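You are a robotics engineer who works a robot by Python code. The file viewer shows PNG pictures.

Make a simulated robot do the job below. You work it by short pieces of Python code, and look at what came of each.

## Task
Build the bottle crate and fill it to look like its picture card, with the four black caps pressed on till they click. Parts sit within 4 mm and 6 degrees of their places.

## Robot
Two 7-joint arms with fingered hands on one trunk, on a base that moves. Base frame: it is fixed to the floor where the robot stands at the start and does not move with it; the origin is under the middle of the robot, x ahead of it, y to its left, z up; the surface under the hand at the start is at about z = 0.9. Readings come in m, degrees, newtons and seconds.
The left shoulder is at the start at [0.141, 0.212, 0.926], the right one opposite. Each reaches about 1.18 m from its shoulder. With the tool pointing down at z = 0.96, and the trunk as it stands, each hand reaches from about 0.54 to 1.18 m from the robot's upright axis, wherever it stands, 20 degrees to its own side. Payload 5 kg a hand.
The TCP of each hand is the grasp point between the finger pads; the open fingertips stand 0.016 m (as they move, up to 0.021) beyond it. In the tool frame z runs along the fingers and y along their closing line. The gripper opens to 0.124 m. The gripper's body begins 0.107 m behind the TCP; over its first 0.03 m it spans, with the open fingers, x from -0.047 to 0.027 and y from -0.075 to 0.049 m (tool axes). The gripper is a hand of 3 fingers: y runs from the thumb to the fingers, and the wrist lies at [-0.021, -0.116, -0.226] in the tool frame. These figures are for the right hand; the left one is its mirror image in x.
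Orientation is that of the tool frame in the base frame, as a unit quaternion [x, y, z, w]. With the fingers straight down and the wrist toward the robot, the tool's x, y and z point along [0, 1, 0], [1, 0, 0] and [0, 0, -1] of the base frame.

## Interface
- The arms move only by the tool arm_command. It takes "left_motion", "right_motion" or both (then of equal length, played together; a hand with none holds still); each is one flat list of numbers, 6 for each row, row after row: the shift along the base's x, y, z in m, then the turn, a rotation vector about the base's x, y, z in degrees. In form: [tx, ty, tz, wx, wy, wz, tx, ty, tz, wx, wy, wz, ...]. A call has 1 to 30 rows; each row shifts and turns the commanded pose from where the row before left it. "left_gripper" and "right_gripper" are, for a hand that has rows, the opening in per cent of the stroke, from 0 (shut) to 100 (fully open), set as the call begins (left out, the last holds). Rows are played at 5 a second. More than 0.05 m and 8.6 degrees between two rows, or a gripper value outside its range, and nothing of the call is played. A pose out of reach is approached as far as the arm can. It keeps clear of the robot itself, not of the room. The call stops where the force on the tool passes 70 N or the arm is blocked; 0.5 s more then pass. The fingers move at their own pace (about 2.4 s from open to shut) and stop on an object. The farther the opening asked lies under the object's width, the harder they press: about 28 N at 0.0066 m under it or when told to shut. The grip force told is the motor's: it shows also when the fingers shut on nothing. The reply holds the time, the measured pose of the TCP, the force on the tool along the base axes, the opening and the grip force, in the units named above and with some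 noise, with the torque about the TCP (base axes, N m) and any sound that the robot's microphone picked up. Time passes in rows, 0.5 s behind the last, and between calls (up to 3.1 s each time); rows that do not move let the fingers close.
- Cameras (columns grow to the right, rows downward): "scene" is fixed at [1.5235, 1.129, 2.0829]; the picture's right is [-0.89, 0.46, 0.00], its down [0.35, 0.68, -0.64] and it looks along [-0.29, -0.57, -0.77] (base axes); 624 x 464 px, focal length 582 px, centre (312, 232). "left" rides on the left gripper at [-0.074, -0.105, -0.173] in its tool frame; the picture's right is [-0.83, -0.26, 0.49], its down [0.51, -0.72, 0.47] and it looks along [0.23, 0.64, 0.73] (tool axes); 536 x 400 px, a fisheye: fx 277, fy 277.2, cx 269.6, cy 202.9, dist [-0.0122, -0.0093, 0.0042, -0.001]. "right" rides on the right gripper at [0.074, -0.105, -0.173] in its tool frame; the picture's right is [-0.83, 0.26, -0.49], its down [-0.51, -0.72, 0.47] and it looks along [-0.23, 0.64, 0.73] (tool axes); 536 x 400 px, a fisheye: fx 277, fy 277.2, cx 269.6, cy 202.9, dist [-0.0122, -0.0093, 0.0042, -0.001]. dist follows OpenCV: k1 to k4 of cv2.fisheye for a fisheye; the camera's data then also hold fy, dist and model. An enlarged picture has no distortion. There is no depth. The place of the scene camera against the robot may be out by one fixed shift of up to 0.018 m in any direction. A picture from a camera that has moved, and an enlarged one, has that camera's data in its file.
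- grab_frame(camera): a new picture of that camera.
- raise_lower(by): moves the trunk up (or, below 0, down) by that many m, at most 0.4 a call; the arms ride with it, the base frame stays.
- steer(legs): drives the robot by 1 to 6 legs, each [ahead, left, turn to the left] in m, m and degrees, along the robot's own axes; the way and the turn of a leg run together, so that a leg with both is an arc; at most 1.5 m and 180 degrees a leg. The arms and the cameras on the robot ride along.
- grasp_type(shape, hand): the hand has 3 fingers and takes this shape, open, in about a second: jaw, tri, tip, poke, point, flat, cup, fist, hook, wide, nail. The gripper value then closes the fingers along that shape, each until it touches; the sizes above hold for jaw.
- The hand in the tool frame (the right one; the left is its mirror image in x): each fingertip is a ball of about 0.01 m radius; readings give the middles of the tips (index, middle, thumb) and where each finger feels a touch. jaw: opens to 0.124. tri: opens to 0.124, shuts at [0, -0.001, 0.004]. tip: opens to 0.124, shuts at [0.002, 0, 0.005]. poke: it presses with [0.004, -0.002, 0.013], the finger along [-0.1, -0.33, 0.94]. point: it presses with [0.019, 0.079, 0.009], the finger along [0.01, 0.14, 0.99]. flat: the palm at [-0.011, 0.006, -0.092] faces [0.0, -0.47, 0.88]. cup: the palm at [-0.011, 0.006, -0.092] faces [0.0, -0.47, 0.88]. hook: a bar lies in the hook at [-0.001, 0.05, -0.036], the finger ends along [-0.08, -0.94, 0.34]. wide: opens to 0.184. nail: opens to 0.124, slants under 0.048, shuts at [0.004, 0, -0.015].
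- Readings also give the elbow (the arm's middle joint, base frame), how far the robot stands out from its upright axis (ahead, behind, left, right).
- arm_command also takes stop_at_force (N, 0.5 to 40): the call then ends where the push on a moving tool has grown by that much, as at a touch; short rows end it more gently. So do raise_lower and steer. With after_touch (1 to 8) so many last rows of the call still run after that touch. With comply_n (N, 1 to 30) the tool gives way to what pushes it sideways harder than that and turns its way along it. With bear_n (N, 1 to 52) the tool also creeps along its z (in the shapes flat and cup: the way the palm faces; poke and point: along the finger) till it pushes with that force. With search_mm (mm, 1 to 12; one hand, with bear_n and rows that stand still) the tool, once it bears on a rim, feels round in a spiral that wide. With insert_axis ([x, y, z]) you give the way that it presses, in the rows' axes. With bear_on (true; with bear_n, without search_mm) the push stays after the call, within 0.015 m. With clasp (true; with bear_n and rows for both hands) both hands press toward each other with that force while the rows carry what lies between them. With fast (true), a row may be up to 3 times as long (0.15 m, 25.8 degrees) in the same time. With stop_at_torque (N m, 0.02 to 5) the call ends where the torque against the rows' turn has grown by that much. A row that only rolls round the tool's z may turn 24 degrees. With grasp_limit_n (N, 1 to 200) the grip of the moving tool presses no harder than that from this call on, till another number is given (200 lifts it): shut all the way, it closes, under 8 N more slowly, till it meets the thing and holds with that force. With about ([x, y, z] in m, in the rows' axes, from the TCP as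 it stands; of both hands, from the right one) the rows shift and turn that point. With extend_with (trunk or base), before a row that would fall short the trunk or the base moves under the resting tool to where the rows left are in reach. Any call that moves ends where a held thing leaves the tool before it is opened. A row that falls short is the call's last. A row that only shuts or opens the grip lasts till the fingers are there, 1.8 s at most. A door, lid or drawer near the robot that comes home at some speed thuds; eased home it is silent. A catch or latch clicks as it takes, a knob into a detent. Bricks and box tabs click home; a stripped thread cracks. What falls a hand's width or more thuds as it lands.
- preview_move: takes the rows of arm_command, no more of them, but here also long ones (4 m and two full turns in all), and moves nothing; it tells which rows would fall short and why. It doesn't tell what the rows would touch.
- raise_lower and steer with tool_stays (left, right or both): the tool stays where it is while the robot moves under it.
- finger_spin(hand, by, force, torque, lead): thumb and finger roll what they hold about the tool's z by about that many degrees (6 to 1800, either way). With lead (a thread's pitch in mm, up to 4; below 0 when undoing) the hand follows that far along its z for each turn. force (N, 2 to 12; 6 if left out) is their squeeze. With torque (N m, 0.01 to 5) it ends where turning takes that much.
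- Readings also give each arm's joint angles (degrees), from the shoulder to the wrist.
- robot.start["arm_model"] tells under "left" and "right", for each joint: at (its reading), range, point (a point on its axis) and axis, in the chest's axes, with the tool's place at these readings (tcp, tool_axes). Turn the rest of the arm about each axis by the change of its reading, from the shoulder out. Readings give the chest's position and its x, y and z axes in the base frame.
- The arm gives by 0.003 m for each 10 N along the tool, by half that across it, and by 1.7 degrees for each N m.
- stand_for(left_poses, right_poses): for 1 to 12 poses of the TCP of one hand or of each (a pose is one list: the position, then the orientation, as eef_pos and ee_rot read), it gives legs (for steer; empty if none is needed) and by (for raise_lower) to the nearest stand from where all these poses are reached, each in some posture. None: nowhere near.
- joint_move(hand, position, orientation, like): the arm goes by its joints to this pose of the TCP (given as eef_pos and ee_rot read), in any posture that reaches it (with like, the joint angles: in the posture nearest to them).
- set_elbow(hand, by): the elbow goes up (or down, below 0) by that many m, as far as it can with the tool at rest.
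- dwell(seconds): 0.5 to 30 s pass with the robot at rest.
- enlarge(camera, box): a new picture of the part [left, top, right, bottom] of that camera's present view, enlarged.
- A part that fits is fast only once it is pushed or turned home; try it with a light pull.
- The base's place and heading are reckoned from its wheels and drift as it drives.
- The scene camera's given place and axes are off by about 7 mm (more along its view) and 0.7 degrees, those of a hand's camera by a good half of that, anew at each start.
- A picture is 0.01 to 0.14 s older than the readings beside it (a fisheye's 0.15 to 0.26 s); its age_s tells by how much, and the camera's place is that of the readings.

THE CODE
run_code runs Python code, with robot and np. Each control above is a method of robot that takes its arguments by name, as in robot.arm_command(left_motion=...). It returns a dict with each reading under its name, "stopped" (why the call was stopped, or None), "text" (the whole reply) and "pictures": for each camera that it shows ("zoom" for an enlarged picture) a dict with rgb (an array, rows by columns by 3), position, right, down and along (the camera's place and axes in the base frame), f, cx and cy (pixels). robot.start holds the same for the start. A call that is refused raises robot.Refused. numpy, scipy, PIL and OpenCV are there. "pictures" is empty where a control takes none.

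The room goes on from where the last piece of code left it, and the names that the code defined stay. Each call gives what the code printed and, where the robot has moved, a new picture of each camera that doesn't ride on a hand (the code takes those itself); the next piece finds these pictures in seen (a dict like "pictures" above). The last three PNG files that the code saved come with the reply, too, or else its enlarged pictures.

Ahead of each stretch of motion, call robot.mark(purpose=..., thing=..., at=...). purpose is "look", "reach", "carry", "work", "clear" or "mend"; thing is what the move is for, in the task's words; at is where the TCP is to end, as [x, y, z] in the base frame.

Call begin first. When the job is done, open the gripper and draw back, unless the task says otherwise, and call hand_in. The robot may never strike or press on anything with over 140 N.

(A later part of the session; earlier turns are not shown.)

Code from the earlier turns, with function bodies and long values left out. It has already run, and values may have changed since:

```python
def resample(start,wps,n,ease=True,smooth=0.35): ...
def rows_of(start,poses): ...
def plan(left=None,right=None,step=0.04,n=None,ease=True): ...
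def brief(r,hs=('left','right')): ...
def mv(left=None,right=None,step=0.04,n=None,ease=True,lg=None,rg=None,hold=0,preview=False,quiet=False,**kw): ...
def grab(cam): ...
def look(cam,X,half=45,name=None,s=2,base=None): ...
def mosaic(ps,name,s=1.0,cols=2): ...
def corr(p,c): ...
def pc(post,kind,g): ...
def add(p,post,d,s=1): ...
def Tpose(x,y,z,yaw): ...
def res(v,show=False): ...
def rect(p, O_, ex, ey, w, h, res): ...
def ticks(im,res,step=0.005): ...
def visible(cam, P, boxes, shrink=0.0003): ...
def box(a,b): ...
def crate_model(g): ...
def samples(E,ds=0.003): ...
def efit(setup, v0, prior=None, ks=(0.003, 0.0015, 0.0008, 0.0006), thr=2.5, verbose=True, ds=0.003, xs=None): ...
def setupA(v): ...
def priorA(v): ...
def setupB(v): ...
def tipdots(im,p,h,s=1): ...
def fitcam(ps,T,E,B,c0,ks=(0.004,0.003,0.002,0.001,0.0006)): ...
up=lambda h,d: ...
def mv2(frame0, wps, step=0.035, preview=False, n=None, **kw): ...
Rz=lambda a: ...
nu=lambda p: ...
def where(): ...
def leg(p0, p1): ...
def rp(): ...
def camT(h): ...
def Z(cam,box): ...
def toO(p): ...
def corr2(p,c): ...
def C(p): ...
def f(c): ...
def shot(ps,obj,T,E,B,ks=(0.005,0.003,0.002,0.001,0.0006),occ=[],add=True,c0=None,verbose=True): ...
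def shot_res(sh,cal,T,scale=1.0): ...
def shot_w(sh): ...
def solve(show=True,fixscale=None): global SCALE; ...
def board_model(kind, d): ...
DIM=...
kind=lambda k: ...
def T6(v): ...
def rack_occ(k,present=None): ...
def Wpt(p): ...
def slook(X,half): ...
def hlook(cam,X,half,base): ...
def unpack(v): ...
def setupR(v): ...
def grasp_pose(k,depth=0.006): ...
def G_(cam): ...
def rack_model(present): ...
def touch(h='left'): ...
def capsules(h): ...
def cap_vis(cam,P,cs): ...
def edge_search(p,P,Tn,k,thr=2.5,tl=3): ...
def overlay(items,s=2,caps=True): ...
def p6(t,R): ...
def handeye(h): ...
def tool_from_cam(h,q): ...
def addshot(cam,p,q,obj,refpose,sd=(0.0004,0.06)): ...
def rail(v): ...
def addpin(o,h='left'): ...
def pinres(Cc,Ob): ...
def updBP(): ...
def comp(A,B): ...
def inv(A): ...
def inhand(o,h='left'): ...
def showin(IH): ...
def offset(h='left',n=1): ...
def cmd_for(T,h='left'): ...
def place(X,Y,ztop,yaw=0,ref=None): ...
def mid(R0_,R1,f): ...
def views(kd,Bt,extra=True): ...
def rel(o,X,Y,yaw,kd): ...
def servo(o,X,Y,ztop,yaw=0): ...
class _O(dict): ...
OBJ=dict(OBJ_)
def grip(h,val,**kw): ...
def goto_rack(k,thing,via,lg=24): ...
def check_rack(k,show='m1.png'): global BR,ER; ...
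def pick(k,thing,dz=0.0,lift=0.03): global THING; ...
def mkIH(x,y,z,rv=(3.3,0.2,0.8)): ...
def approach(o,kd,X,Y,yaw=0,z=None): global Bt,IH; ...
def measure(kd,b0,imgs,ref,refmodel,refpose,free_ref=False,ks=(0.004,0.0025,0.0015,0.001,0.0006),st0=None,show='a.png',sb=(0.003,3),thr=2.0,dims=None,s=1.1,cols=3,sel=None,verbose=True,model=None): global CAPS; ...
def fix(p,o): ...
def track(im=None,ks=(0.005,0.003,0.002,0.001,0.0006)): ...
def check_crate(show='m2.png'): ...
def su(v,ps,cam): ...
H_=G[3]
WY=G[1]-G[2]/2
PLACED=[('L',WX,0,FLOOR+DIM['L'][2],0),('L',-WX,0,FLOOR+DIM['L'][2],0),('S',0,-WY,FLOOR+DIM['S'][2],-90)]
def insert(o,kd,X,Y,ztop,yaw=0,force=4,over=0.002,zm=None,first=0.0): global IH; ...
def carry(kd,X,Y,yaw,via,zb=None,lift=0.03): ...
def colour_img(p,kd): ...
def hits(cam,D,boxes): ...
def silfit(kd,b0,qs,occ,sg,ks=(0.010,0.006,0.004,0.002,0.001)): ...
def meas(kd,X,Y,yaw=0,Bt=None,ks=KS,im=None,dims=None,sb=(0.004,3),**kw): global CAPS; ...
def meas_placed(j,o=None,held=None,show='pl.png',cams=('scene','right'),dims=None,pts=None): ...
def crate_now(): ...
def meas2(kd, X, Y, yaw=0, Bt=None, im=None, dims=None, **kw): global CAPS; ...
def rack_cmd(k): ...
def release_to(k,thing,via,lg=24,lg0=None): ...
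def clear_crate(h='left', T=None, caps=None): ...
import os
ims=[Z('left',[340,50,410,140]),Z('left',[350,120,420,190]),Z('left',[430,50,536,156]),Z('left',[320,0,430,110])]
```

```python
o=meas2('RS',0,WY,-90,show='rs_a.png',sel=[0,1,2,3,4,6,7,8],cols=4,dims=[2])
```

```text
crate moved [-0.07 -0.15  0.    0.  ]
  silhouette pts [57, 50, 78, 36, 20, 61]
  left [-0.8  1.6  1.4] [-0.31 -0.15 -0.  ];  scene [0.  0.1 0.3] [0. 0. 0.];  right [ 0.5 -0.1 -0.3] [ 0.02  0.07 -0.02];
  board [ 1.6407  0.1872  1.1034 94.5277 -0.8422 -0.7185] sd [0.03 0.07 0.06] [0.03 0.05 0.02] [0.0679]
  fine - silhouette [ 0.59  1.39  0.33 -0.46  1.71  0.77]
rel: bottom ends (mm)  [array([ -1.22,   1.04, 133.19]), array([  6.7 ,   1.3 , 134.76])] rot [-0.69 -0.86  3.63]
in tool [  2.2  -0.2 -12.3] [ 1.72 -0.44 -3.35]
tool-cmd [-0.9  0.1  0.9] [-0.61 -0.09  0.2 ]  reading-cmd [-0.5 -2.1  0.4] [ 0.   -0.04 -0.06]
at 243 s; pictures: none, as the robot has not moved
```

View /workdir/runs/start0/rs_a.png

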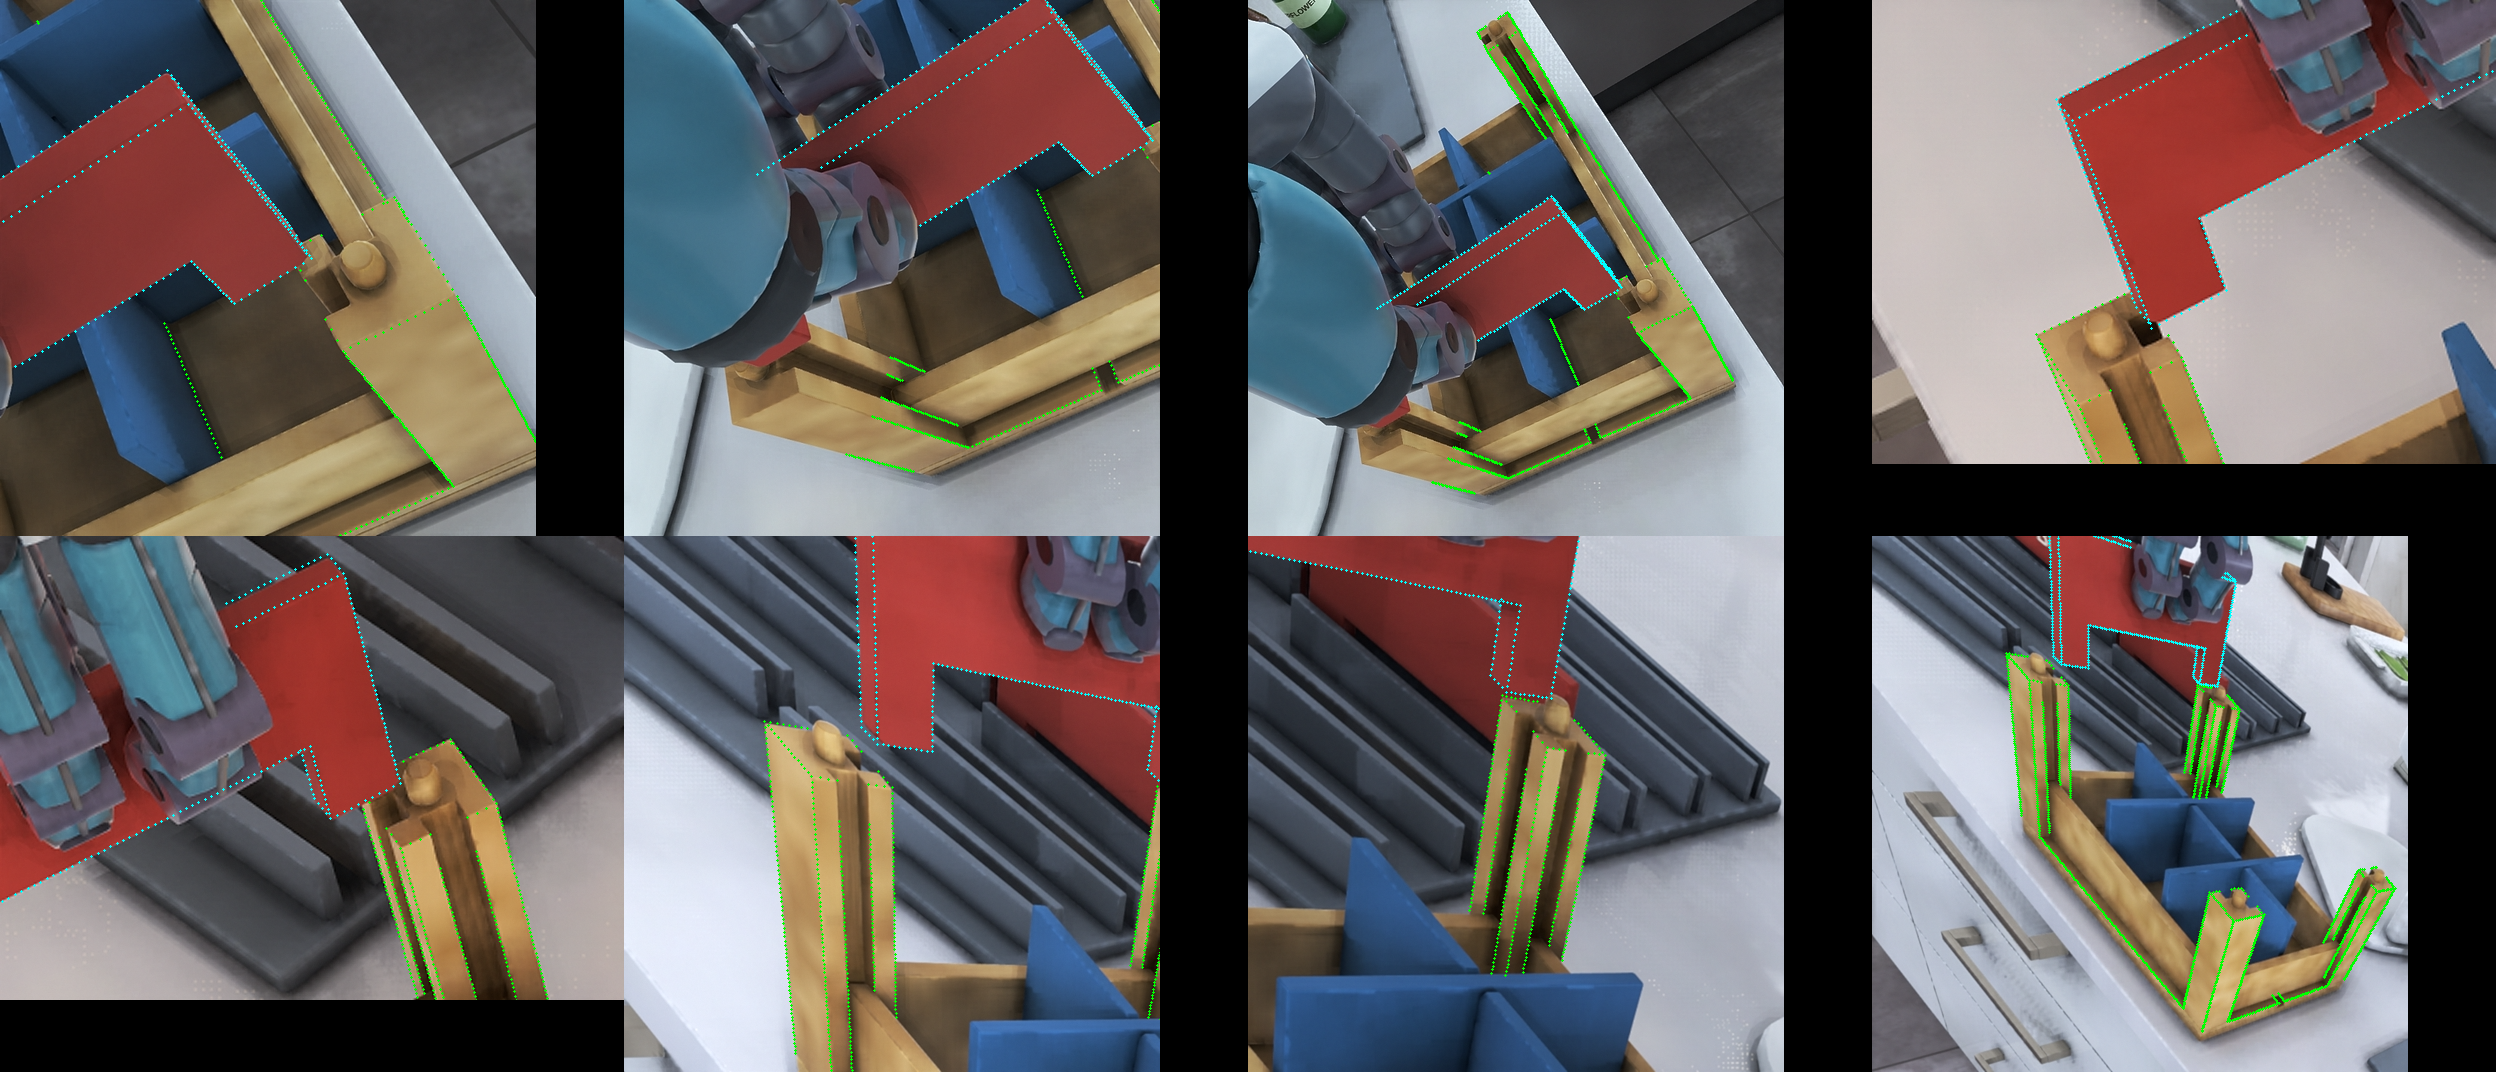

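```python
DIM['RS'][2]=0.0679; DIM['RL'][2]=0.0679
r=approach(o,'RS',0,WY,-90,z=H_+0.0025)
```

```text
t=243.8 stopped=None
 left p=[1.6458, 0.1839, 1.0822] F=[-0.1, 0.4, -0.2] T=[0.01, 0.02, -0.01] w=0.0019 g=25.8 q=[101.6, 46.7, -73.7, 107.9, 106.8, -67.0, -35.8] elb=[1.8756, -0.2953, 1.2299]
  * left_touch: [[-0.0084, 0.0048, 0.0039], [0.0147, 0.0047, 0.0049], [0.0002, -0.0044, 0.0038]]
  * left joints allow a turn about the tool's z of: [150.0, -210.0]
at 244 s; pictures: scene
```

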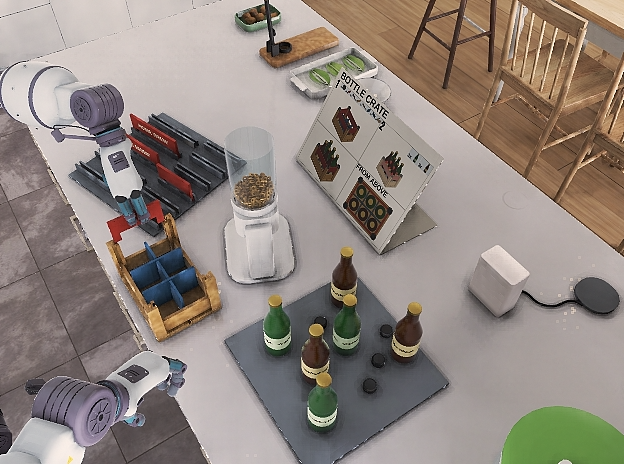

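```python
o=meas2('RS',0,WY,-90,show='rs_b.png',sel=[0,1,2,3,4,6,7,8],cols=4)
```

```text
crate moved [ 0.   -0.02  0.   -0.  ]
  silhouette pts [59, 54, 86, 36, 25, 64]
  left [0.9 1.9 0.1] [-0.36  0.17  0.01];  scene [-0.7 -0.2 -0.2] [-0.   -0.04 -0.01];  right [ 1.6 -0.4 -0.6] [ 0.11  0.25 -0.02];
  board [ 1.6437  0.1858  1.0955 90.826  -0.1191  0.1501] sd [0.03 0.07 0.05] [0.03 0.04 0.02] []
  fine - silhouette [ 0.24 -1.1  -0.63 -0.55 -0.65  0.53]
rel: bottom ends (mm)  [array([  0.46,  -0.78, 125.27]), array([  0.32,  -0.78, 124.95])] rot [ 0.15 -0.12 -0.06]
in tool [  2.2  -0.2 -12.4] [ 1.67 -0.57 -3.13]
tool-cmd [0.  0.4 0.6] [-0.55  0.23  0.38]  reading-cmd [ 0.1 -1.9 -0.3] [-0.15  0.17  0.27]
at 244 s; pictures: none, as the robot has not moved
```

```python
ZR=0.0546+0.0679
Bt=insert(o,'RS',0,WY,ZR,-90,over=0.003)
```

```text
t=248.2 stopped=stopped in row 18 (left hand): the force on the tool changed by as much as was asked; the commanded pose now lies on the row's line, as far along as the tool got
 left p=[1.6444, 0.1847, 1.012] F=[-0.3, 0.3, 0.1] T=[0.03, 0.06, -0.02] w=0.0023 g=25.7 q=[97.2, 46.6, -76.0, 107.2, 103.5, -63.5, -38.4] elb=[1.8777, -0.2932, 1.1977]
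  * left_touch: [[-0.0077, 0.0058, 0.004], [0.0145, 0.004, 0.0045], [0.0003, -0.0038, 0.0044]]
  * left joints allow a turn about the tool's z of: [150.0, -180.0]
  * stopped in row 18 (left hand): the force on the tool changed by as much as was asked; the commanded pose now lies on the row's line, as far along as the tool got
short of the target by mm 1.0377608903721107
at 248 s; pictures: scene
```

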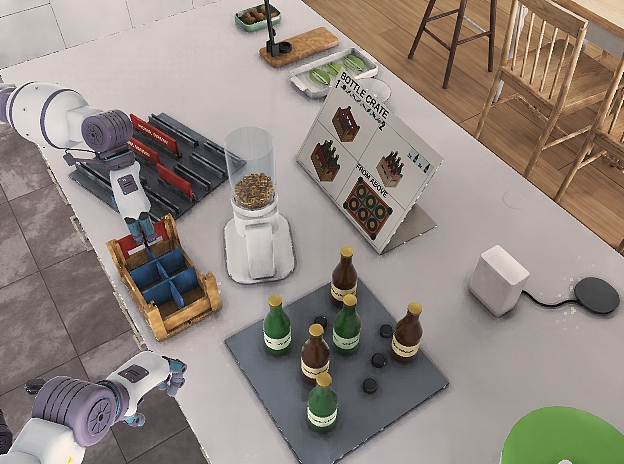

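```python
o=meas2('RS',0,WY,-90,Bt=Bt,show='rs_c.png',sel=[0,1,2,3,4,6,7,8],cols=4)
```

```text
crate moved [0.01 0.07 0.   0.  ]
  silhouette pts [26, 23, 40, 33, 41, 41]
  left [ 0.1 -1.   0.7] [0.15 0.01 0.01];  scene [-0.2 -0.3 -0.3] [ 0.01 -0.01  0.  ];  right [-0.   0.2 -0.1] [-0.03  0.01  0.01];
  board [ 1.642   0.1859  1.0246 90.6427  0.7584  0.0207] sd [0.06 0.05 0.05] [0.04 0.06 0.05] []
  fine - silhouette [-0.56 -0.14  0.08  1.23 -0.91 -1.3 ]
rel: bottom ends (mm)  [array([-0.33,  0.72, 54.3 ]), array([-0.88,  0.72, 54.25])] rot [ 0.02  0.76 -0.25]
in tool [  2.    0.9 -11. ] [ 3.51 -0.22 -2.96]
tool-cmd [-0.8 -0.1  0.6] [ 0.53 -0.14  0.29]  reading-cmd [-0.3 -0.8 -1. ] [-0.27 -0.13  0.31]
at 248 s; pictures: none, as the robot has not moved
```

```python
OBJ['crate1']=o['ref']; ZR=0.1222
PLACED.append(('RS',0,WY,ZR,-90))
r=release_to('RS1','short red board',lambda P0:[(P0+[0,0,0.03],0),(P0+[-0.005,-0.02,0.06],0.15),((1.54,0.05,1.06),0.85)],lg=18)
```

```text
t=249.7 stopped=None
 left p=[1.6444, 0.1847, 1.0118] F=[-0.1, -0.5, 0.3] T=[0.02, 0.0, 0.01] w=0.0226 g=0.0 q=[97.2, 46.6, -76.0, 107.1, 103.5, -63.5, -38.4] elb=[1.8777, -0.2932, 1.1977]
  * left_mean force: [0.21, 0.25, 0.25]
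  * right_mean force: [0.1, -0.02, 0.17]
  * left joints allow a turn about the tool's z of: [150.0, -180.0]
t=254.4 stopped=None
 left p=[1.4807, 0.0021, 0.9756] F=[0.2, 0.3, -0.6] T=[0.02, -0.01, 0.02] w=0.0225 g=0.0 q=[99.4, 49.6, -82.2, 103.1, 45.7, -78.2, 74.7] elb=[1.8942, -0.3114, 1.2093]
  * left joints allow a turn about the tool's z of: [220.0, -110.0]
t=255.4 stopped=None
 left p=[1.48, 0.002, 0.9617] F=[0.4, 0.1, -0.9] T=[0.0, 0.01, 0.0] w=0.0225 g=0.1 q=[98.2, 49.3, -82.4, 102.6, 44.7, -77.3, 75.0] elb=[1.8954, -0.3123, 1.2064]
  * left joints allow a turn about the tool's z of: [220.0, -110.0]
at 255 s; pictures: scene
```

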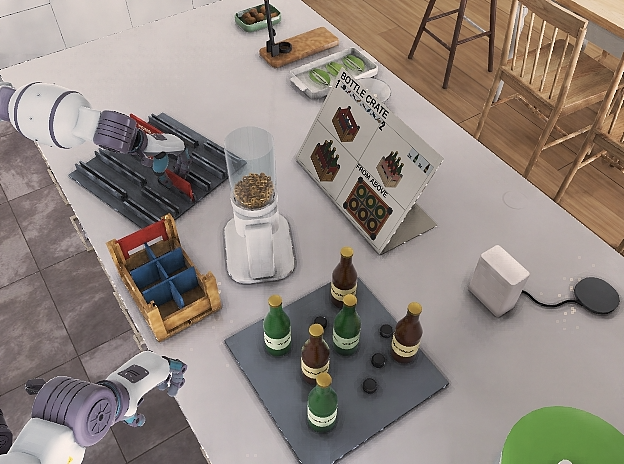

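```python
oo=check_rack('RS1',show='r_rs1.png'); check_crate(show='c_rs1.png')
```

```text
left [-0.1 -2.   2.4] [ 0.05 -0.22 -0.01];  scene [-0.2  0.   0.1] [-0.    0.   -0.01];
in tool [  1.   -0.6 -11.6] [-0.47  0.17  0.11]
tool-cmd [ 0.1 -2.   0.4] [ 0.31 -0.4  -0.19]
  crate [  1.6412   0.2892   0.9025 180.884 ] moved [ 0.06  0.1   0.   -0.01]
at 255 s; pictures: c_rs1.png
```

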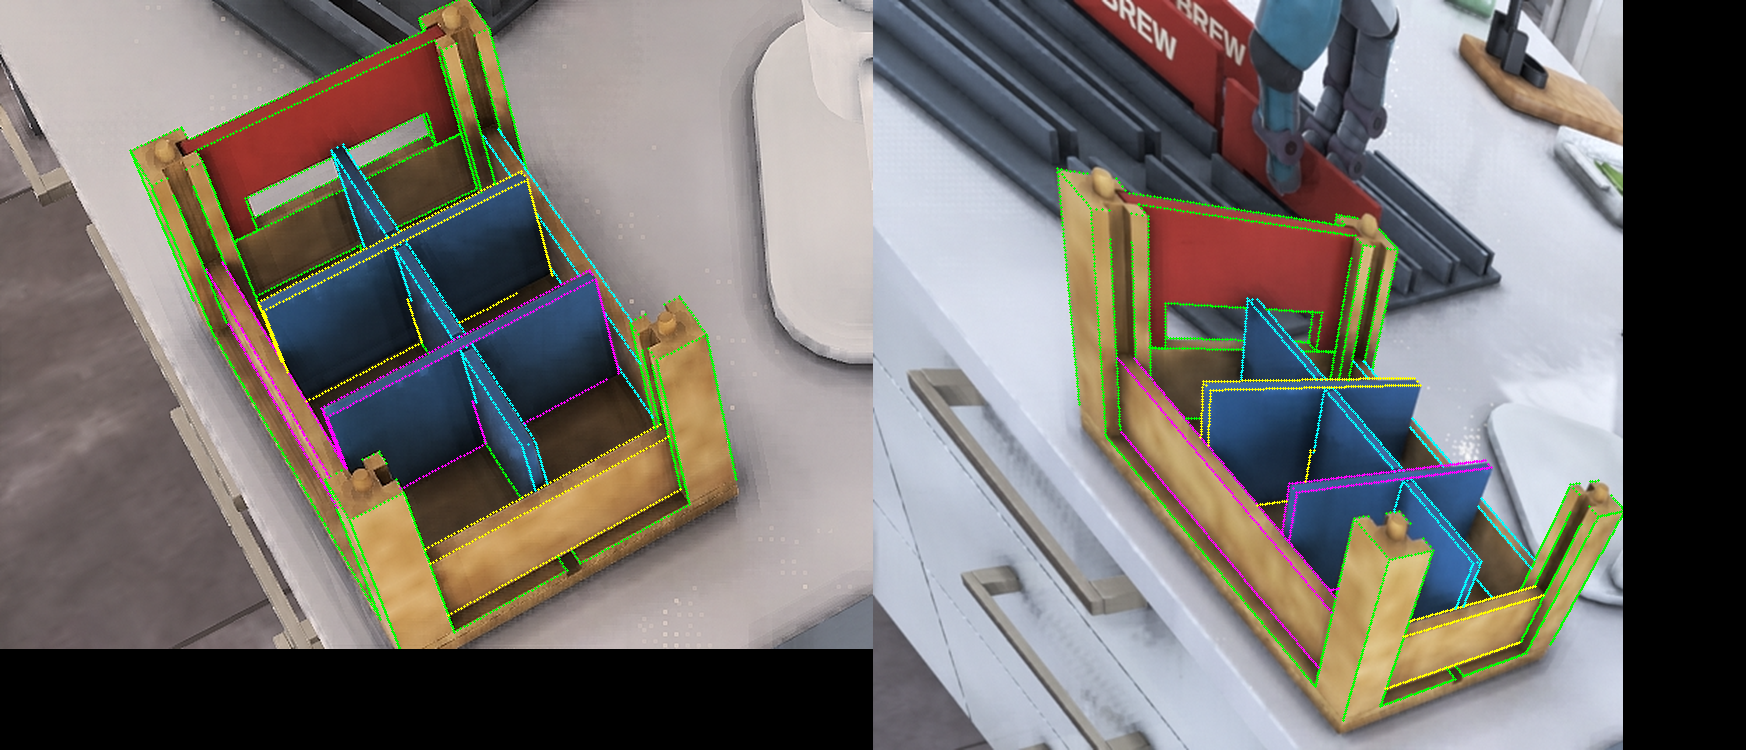

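```python
r=pick('RS1','short red board')
IH=mkIH(0.0015,-0.0005,-0.012,(2.5,-0.3,-1.5))
r=carry('RS',0,-WY,-90,lambda P0,Pt:[(P0+[0.01,0.005,0.10],0.05),((1.59,0.13,1.115),0.6),((1.64,0.30,1.12),1.0)])
```

```text
t=256.7 stopped=None
 left p=[1.48, 0.0019, 0.9616] F=[-0.2, -0.7, 0.0] T=[-0.04, -0.02, -0.02] w=0.0045 g=25.3 q=[98.2, 49.4, -82.4, 102.6, 44.6, -77.3, 75.0] elb=[1.8954, -0.3123, 1.2064]
  * left_mean force: [-0.23, -0.06, 0.12]
  * left_touch: [[-0.0081, 0.0033, 0.0042], [0.0151, 0.0026, 0.0054], [0.0001, -0.0046, 0.0025]]
  * right_mean force: [-0.19, 0.1, 0.14]
  * left joints allow a turn about the tool's z of: [220.0, -110.0]
t=258.4 stopped=None
 left p=[1.4803, 0.0032, 0.9912] F=[-0.5, -0.7, -0.6] T=[-0.01, -0.01, -0.02] w=0.0036 g=26.6 q=[100.8, 49.6, -82.1, 103.4, 46.8, -79.0, 74.4] elb=[1.8889, -0.3128, 1.2186]
  * left_touch: [[-0.0091, 0.0038, 0.0044], [0.0163, 0.0027, 0.005], [-0.0002, -0.0054, 0.0035]]
  * left joints allow a turn about the tool's z of: [220.0, -110.0]
t=263.6 stopped=None
 left p=[1.6403, 0.3932, 1.0908] F=[0.4, -0.1, -0.2] T=[0.05, 0.01, -0.01] w=0.0035 g=25.7 q=[104.8, 24.5, -76.9, 100.1, 95.9, -63.3, -18.5] elb=[1.7733, -0.1378, 1.2303]
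  * left_touch: [[-0.0093, 0.0032, 0.0035], [0.016, 0.0031, 0.0053], [0.0002, -0.005, 0.0037]]
  * left joints allow a turn about the tool's z of: [160.0, -180.0]
at 264 s; pictures: scene
```

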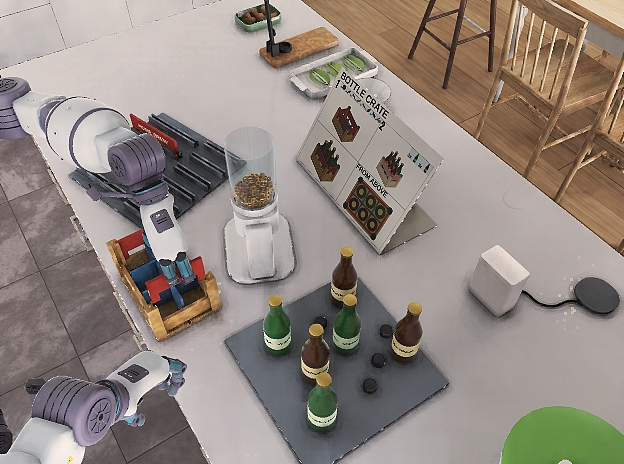

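```python
o=meas2('RS',0,-WY,-90,show='rs_d.png',sel=[0,1,2,3,4,6,7,8],cols=4)
```

```text
crate moved [-0.05 -0.01  0.   -0.01]
  silhouette pts [54, 44, 88, 48, 49, 80]
  left [0.4 1.9 0.3] [-0.4   0.09 -0.03];  scene [-0.4  0.1  0.7] [ 0.01 -0.02 -0.  ];  right [ 0.6  0.2 -1. ] [-0.06  0.11 -0.01];
  board [ 1.639   0.3937  1.1049 90.0577 -0.9864 -0.1763] sd [0.03 0.05 0.05] [0.02 0.04 0.02] []
  fine - silhouette [ 0.08 -0.96 -0.5  -0.18 -1.22  0.05]
rel: bottom ends (mm)  [array([  2.91,   0.29, 134.37]), array([  1.12,   0.31, 134.75])] rot [-0.18 -0.99 -0.82]
in tool [  1.3  -0.9 -13.9] [ 0.77 -0.44 -0.77]
tool-cmd [ 0.2  0.7 -0.1] [-0.64 -0.24 -0.19]  reading-cmd [ 0.3 -1.1 -0.4] [-0.11 -0.18  0.06]
at 264 s; pictures: none, as the robot has not moved
```

View /workdir/runs/start0/rs_d.png

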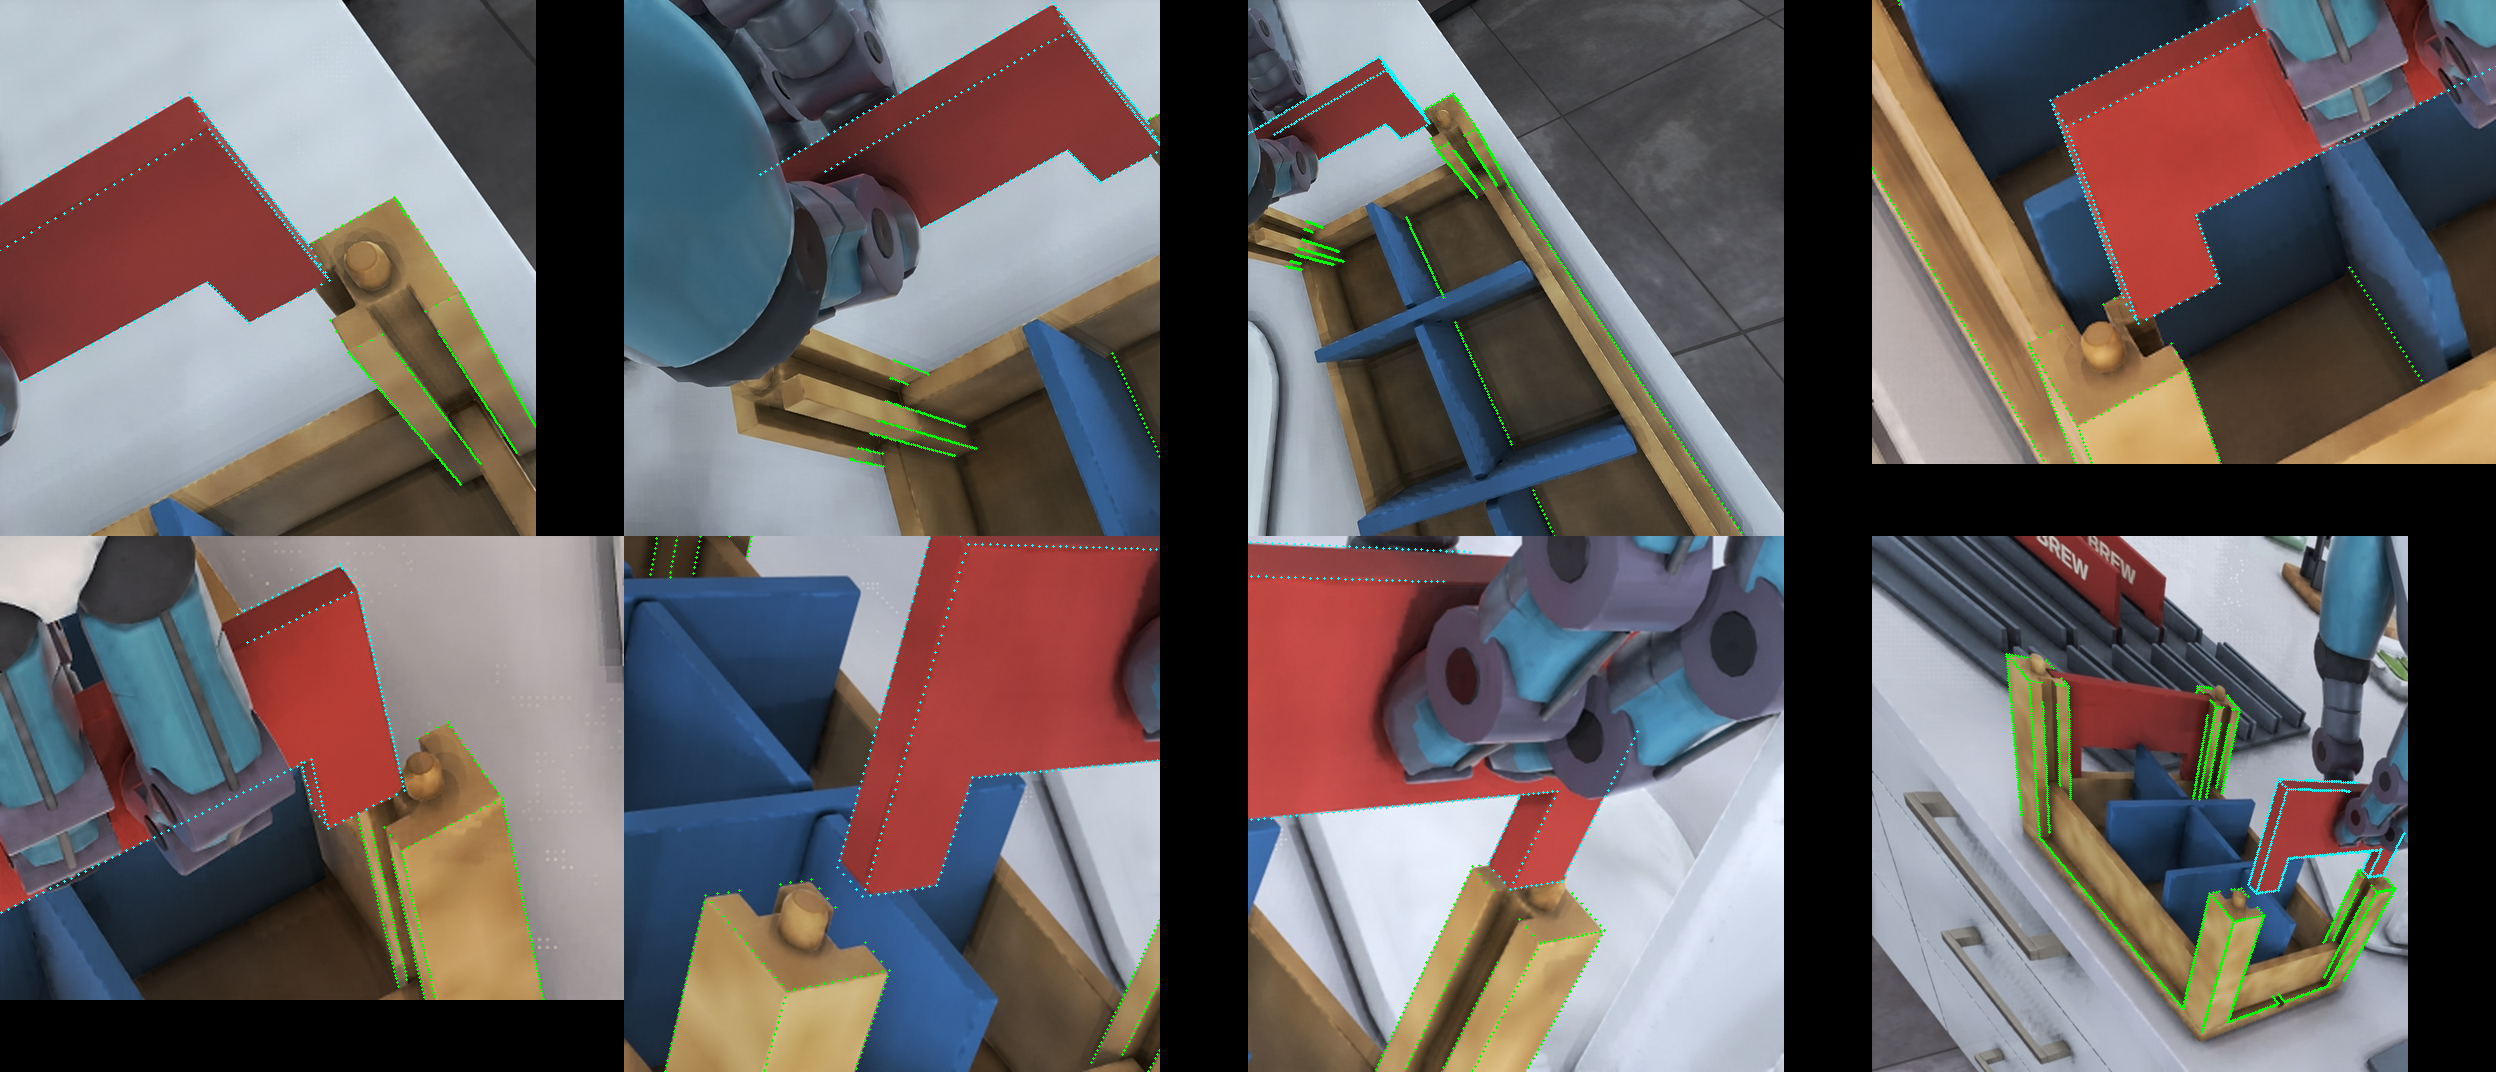

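```python
r=approach(o,'RS',0,-WY,-90,z=H_+0.0025)
```

```text
t=264.4 stopped=None
 left p=[1.6415, 0.3932, 1.0822] F=[0.8, -0.1, -0.7] T=[-0.02, 0.01, -0.01] w=0.0038 g=25.9 q=[104.7, 24.4, -77.5, 100.2, 94.9, -63.4, -17.6] elb=[1.7759, -0.1365, 1.2306]
  * left_touch: [[-0.0094, 0.0029, 0.0043], [0.0164, 0.0028, 0.0046], [0.0001, -0.0047, 0.003]]
  * left joints allow a turn about the tool's z of: [160.0, -180.0]
at 264 s; pictures: scene
```

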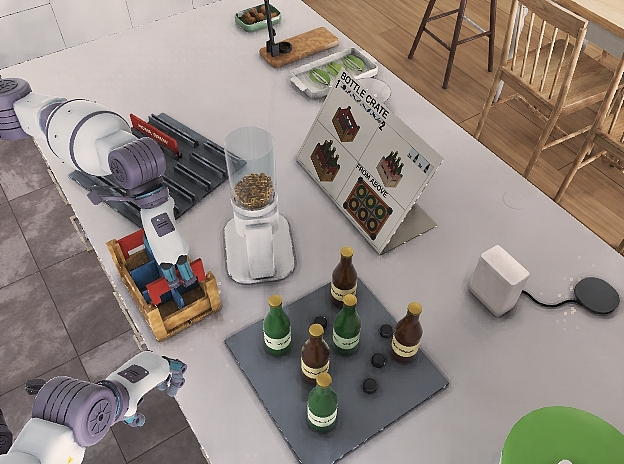

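```python
o=meas2('RS',0,-WY,-90,show='rs_e.png',sel=[0,1,2,3,4,6,7,8],cols=4)
def ends(o,kd):
    r_=o['rel']; d=DIM[kd]; return np.array([r_[0]+r_[1].apply([0,s_*d[0]/2,-d[2]])-[0,s_*d[0]/2,0] for s_ in(1,-1)])
e=ends(o,'RS')
if np.abs(e[:,:2]).max()<0.0016 and e[:,2].min()>H_+0.0005: Bt=insert(o,'RS',0,-WY,ZR,-90,over=0.003)
```

```text
crate moved [-0.01 -0.02  0.    0.  ]
  silhouette pts [31, 26, 56, 48, 47, 77]
  left [ 0.7  1.4 -0. ] [-0.29  0.13  0.01];  scene [-0.6 -0.  -0.1] [-0.   -0.03  0.  ];  right [ 0.7 -0.3 -0.2] [ 0.06  0.11 -0.01];
  board [ 1.6398  0.3923  1.0999 90.9549 -0.6621  0.5366] sd [0.03 0.06 0.05] [0.02 0.05 0.02] []
  fine - silhouette [ 0.14 -0.62 -0.18 -0.41 -0.94  0.13]
rel: bottom ends (mm)  [array([  0.2 ,   0.37, 130.11]), array([  0.39,   0.38, 128.94])] rot [ 0.54 -0.66  0.08]
in tool [  1.   -1.6 -14.7] [ 0.33  0.13 -1.07]
tool-cmd [0.2 0.9 3.3] [-0.42 -0.28 -0.41]  reading-cmd [ 1.  -0.1  0.4] [-0.14 -0.35 -0.29]
t=269.0 stopped=stopped in row 20 (left hand): the force on the tool changed by as much as was asked; the commanded pose now lies on the row's line, as far along as the tool got
 left p=[1.6412, 0.3924, 1.0104] F=[0.2, 0.2, -0.3] T=[0.01, -0.02, -0.02] w=0.0032 g=25.9 q=[100.7, 24.5, -80.4, 99.8, 91.1, -60.2, -19.1] elb=[1.7795, -0.1369, 1.1924]
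  * left_touch: [[-0.009, 0.0028, 0.0046], [0.0164, 0.0029, 0.0047], [0.0002, -0.0054, 0.0023]]
  * left joints allow a turn about the tool's z of: [160.0, -210.0]
  * stopped in row 20 (left hand): the force on the tool changed by as much as was asked; the commanded pose now lies on the row's line, as far along as the tool got
short of the target by mm 4.779463399230746
at 269 s; pictures: scene
```

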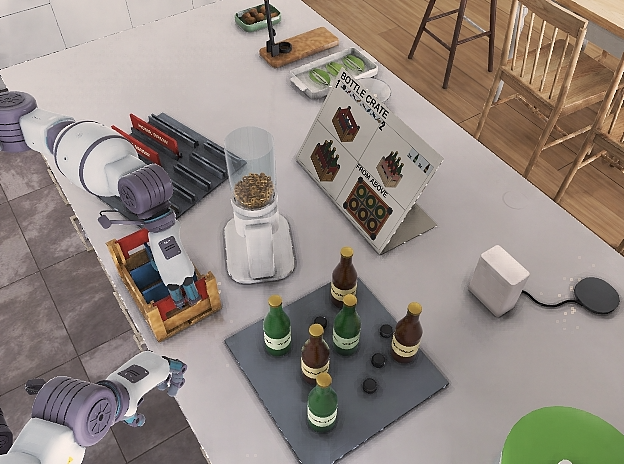

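```python
o=meas2('RS',0,-WY,-90,Bt=place(0,-WY,ZR+0.002,-90),show='rs_f.png',sel=[0,1,2,3,4,6,7,8],cols=4)
```

```text
crate moved [ 0.03 -0.16  0.   -0.01]
  silhouette pts [25, 12, 32, 21, 23, 22]
  left [-0.1  1.   0.7] [-0.4  -0.03  0.01];  scene [-0.2 -0.3 -0.1] [ 0.01 -0.01 -0.  ];  right [-0.  -0.   0.1] [ 0.02 -0.    0.  ];
  board [ 1.6395  0.3927  1.0244 90.8015  0.3823 -0.0688] sd [0.07 0.05 0.06] [0.04 0.04 0.07] []
  fine - silhouette [-0.98 -0.55 -0.09  0.85 -0.94 -1.36]
rel: bottom ends (mm)  [array([-0.3 ,  0.01, 54.  ]), array([-0.43,  0.01, 54.15])] rot [-0.07  0.38 -0.06]
in tool [  1.5  -0.7 -13.4] [ 0.57 -0.2  -0.93]
tool-cmd [ 0.5 -0.  -0.4] [-0.56 -0.03 -0.34]  reading-cmd [ 0.8 -1.1 -1. ] [-0.18  0.08 -0.21]
at 269 s; pictures: none, as the robot has not moved
```

View /workdir/runs/start0/rs_f.png

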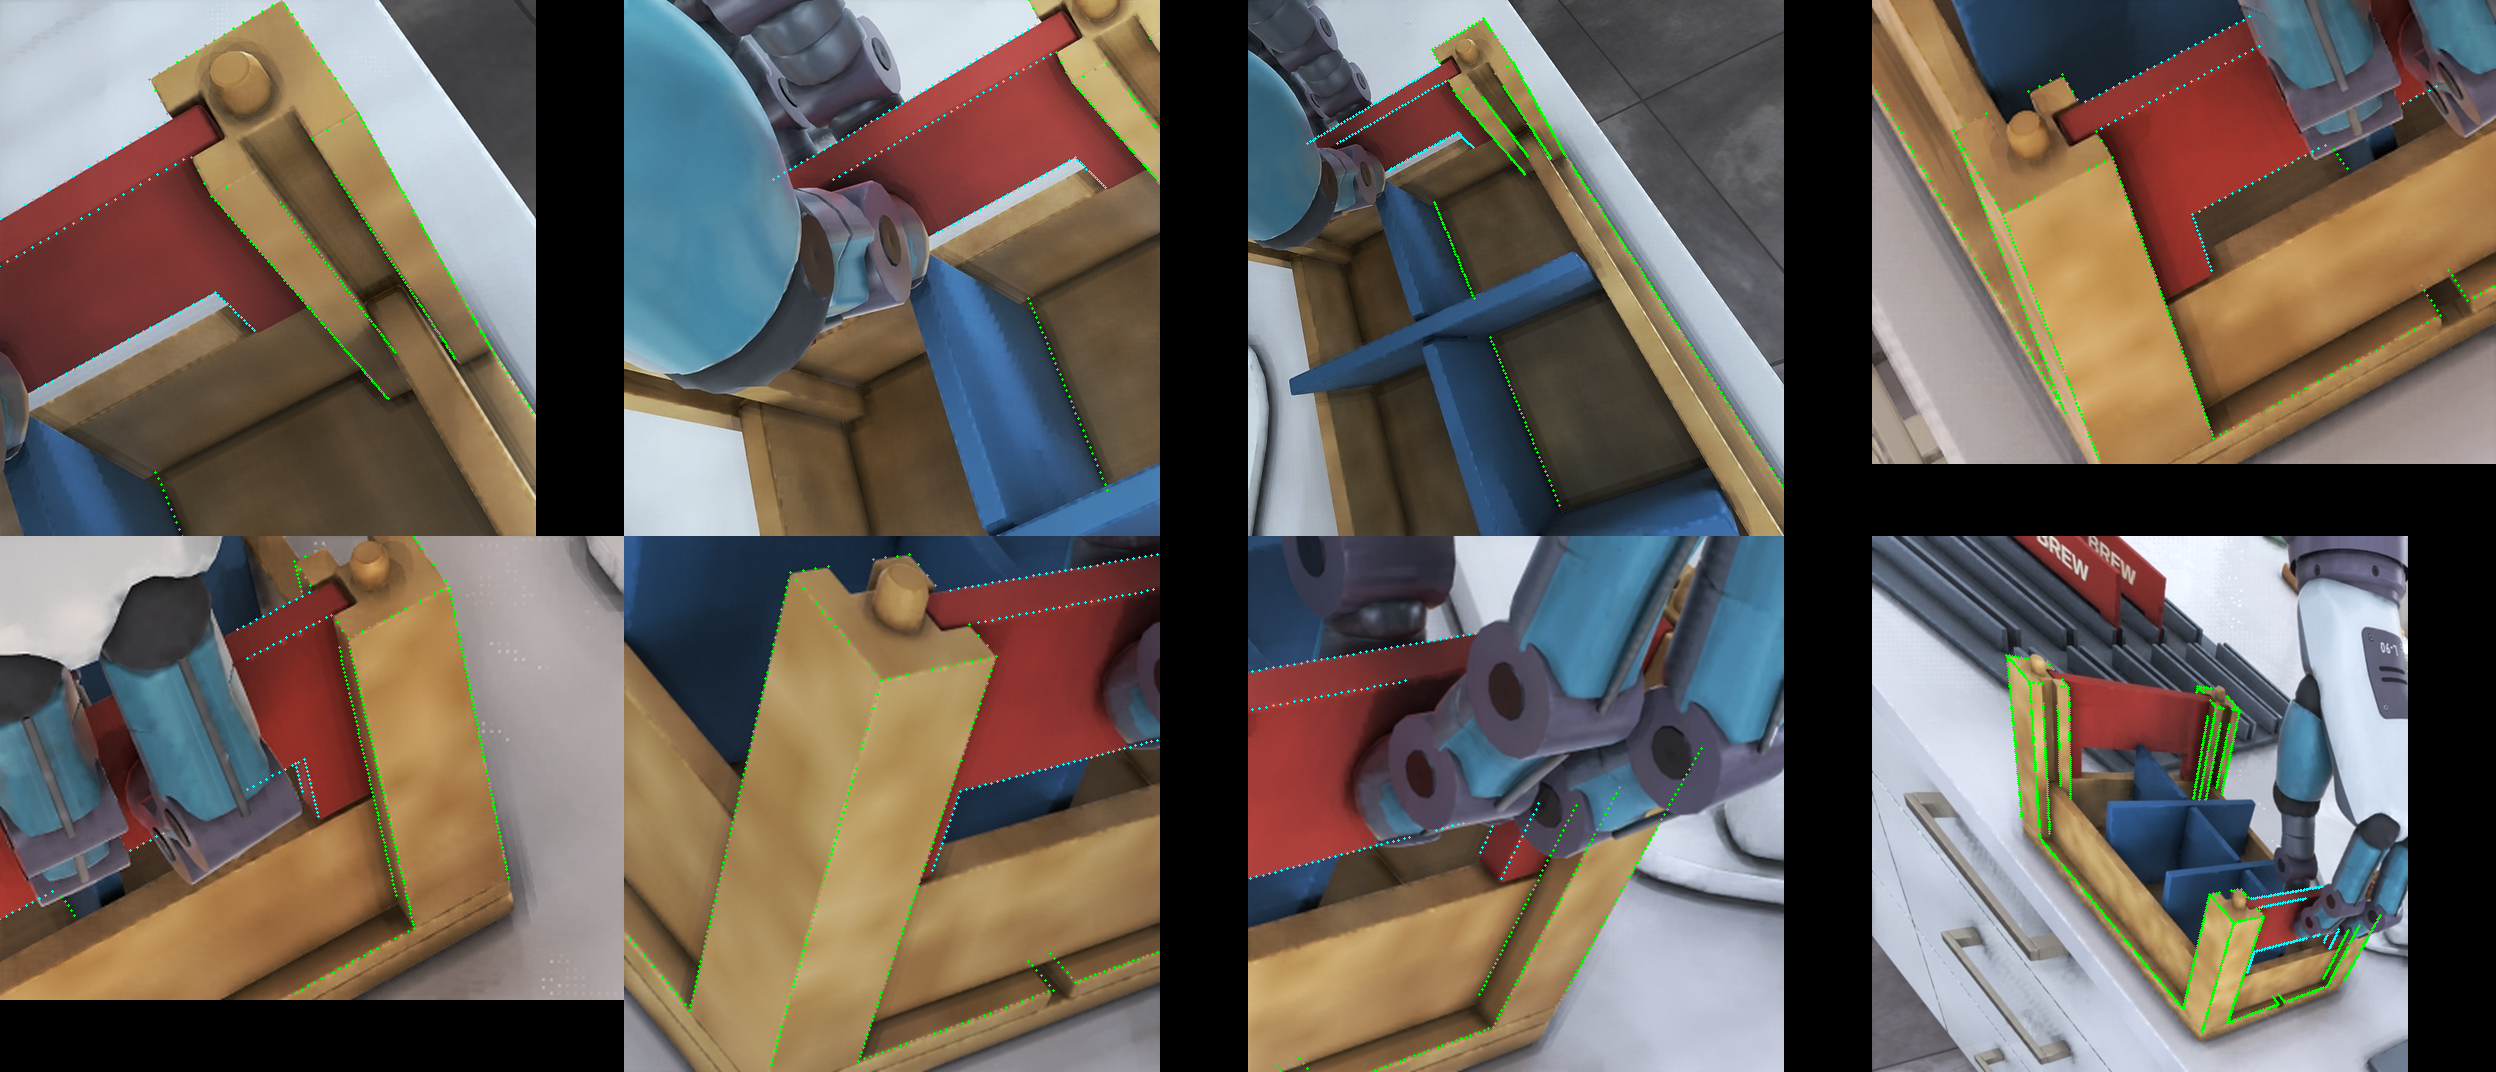

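```python
OBJ['crate1']=o['ref']
PLACED.append(('RS',0,-WY,ZR,-90))
r=release_to('RL2','long red board',lambda P0:[(P0+[0,0,0.03],0),(P0+[0,-0.02,0.065],0.05),((1.62,0.15,1.085),0.4),((1.50,-0.12,1.065),0.95)],lg=18)
```

```text
t=270.3 stopped=None
 left p=[1.641, 0.3923, 1.0102] F=[-1.0, -0.4, 0.8] T=[0.01, 0.0, 0.02] w=0.0236 g=0.0 q=[100.7, 24.5, -80.4, 99.8, 91.0, -60.2, -19.1] elb=[1.7795, -0.1369, 1.1924]
  * left_mean force: [0.12, -0.03, 0.77]
  * right_mean force: [-0.1, 0.09, 0.06]
  * left joints allow a turn about the tool's z of: [160.0, -210.0]
t=275.4 stopped=None
 left p=[1.4515, -0.2067, 0.9759] F=[0.3, 0.2, 0.3] T=[0.02, 0.01, -0.02] w=0.0237 g=0.0 q=[98.7, 61.4, -79.8, 91.0, 54.4, -63.9, 54.4] elb=[1.9677, -0.3716, 1.2235]
  * left joints allow a turn about the tool's z of: [150.0, -150.0]
t=276.5 stopped=None
 left p=[1.4498, -0.2078, 0.9604] F=[0.0, 0.5, -0.1] T=[-0.02, -0.02, -0.04] w=0.0237 g=0.1 q=[97.4, 61.2, -79.9, 90.6, 53.5, -62.8, 55.0] elb=[1.9684, -0.3726, 1.2177]
  * left joints allow a turn about the tool's z of: [150.0, -150.0]
at 276 s; pictures: scene
```

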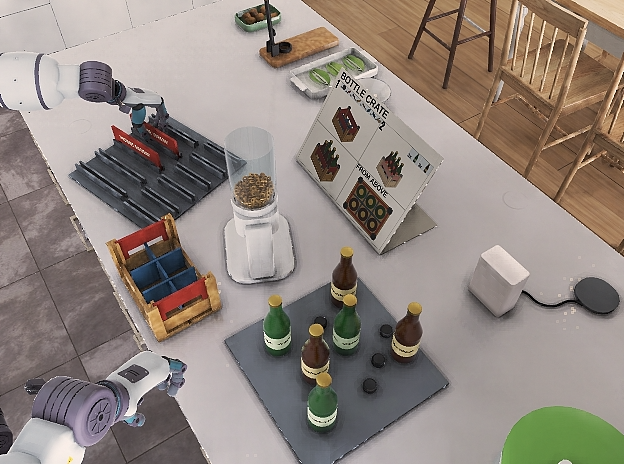

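```python
oo=check_rack('RL2',show='r_rl2.png'); check_crate(show='c_rs2.png')
```

```text
left [-2.1 -2.4 -0.5] [ 0.12 -0.43  0.02];  scene [ 0.  -0.1 -0.1] [ 0.   -0.01  0.  ];
in tool [ -1.4   0.1 -15.1] [-1.03  0.19  0.28]
tool-cmd [ 1.7 -4.  -1.1] [ 0.5  -0.93 -0.02]
  crate [  1.6412   0.2892   0.9025 180.8676] moved [0.06 0.17 0.   0.01]
at 276 s; pictures: c_rs2.png
```

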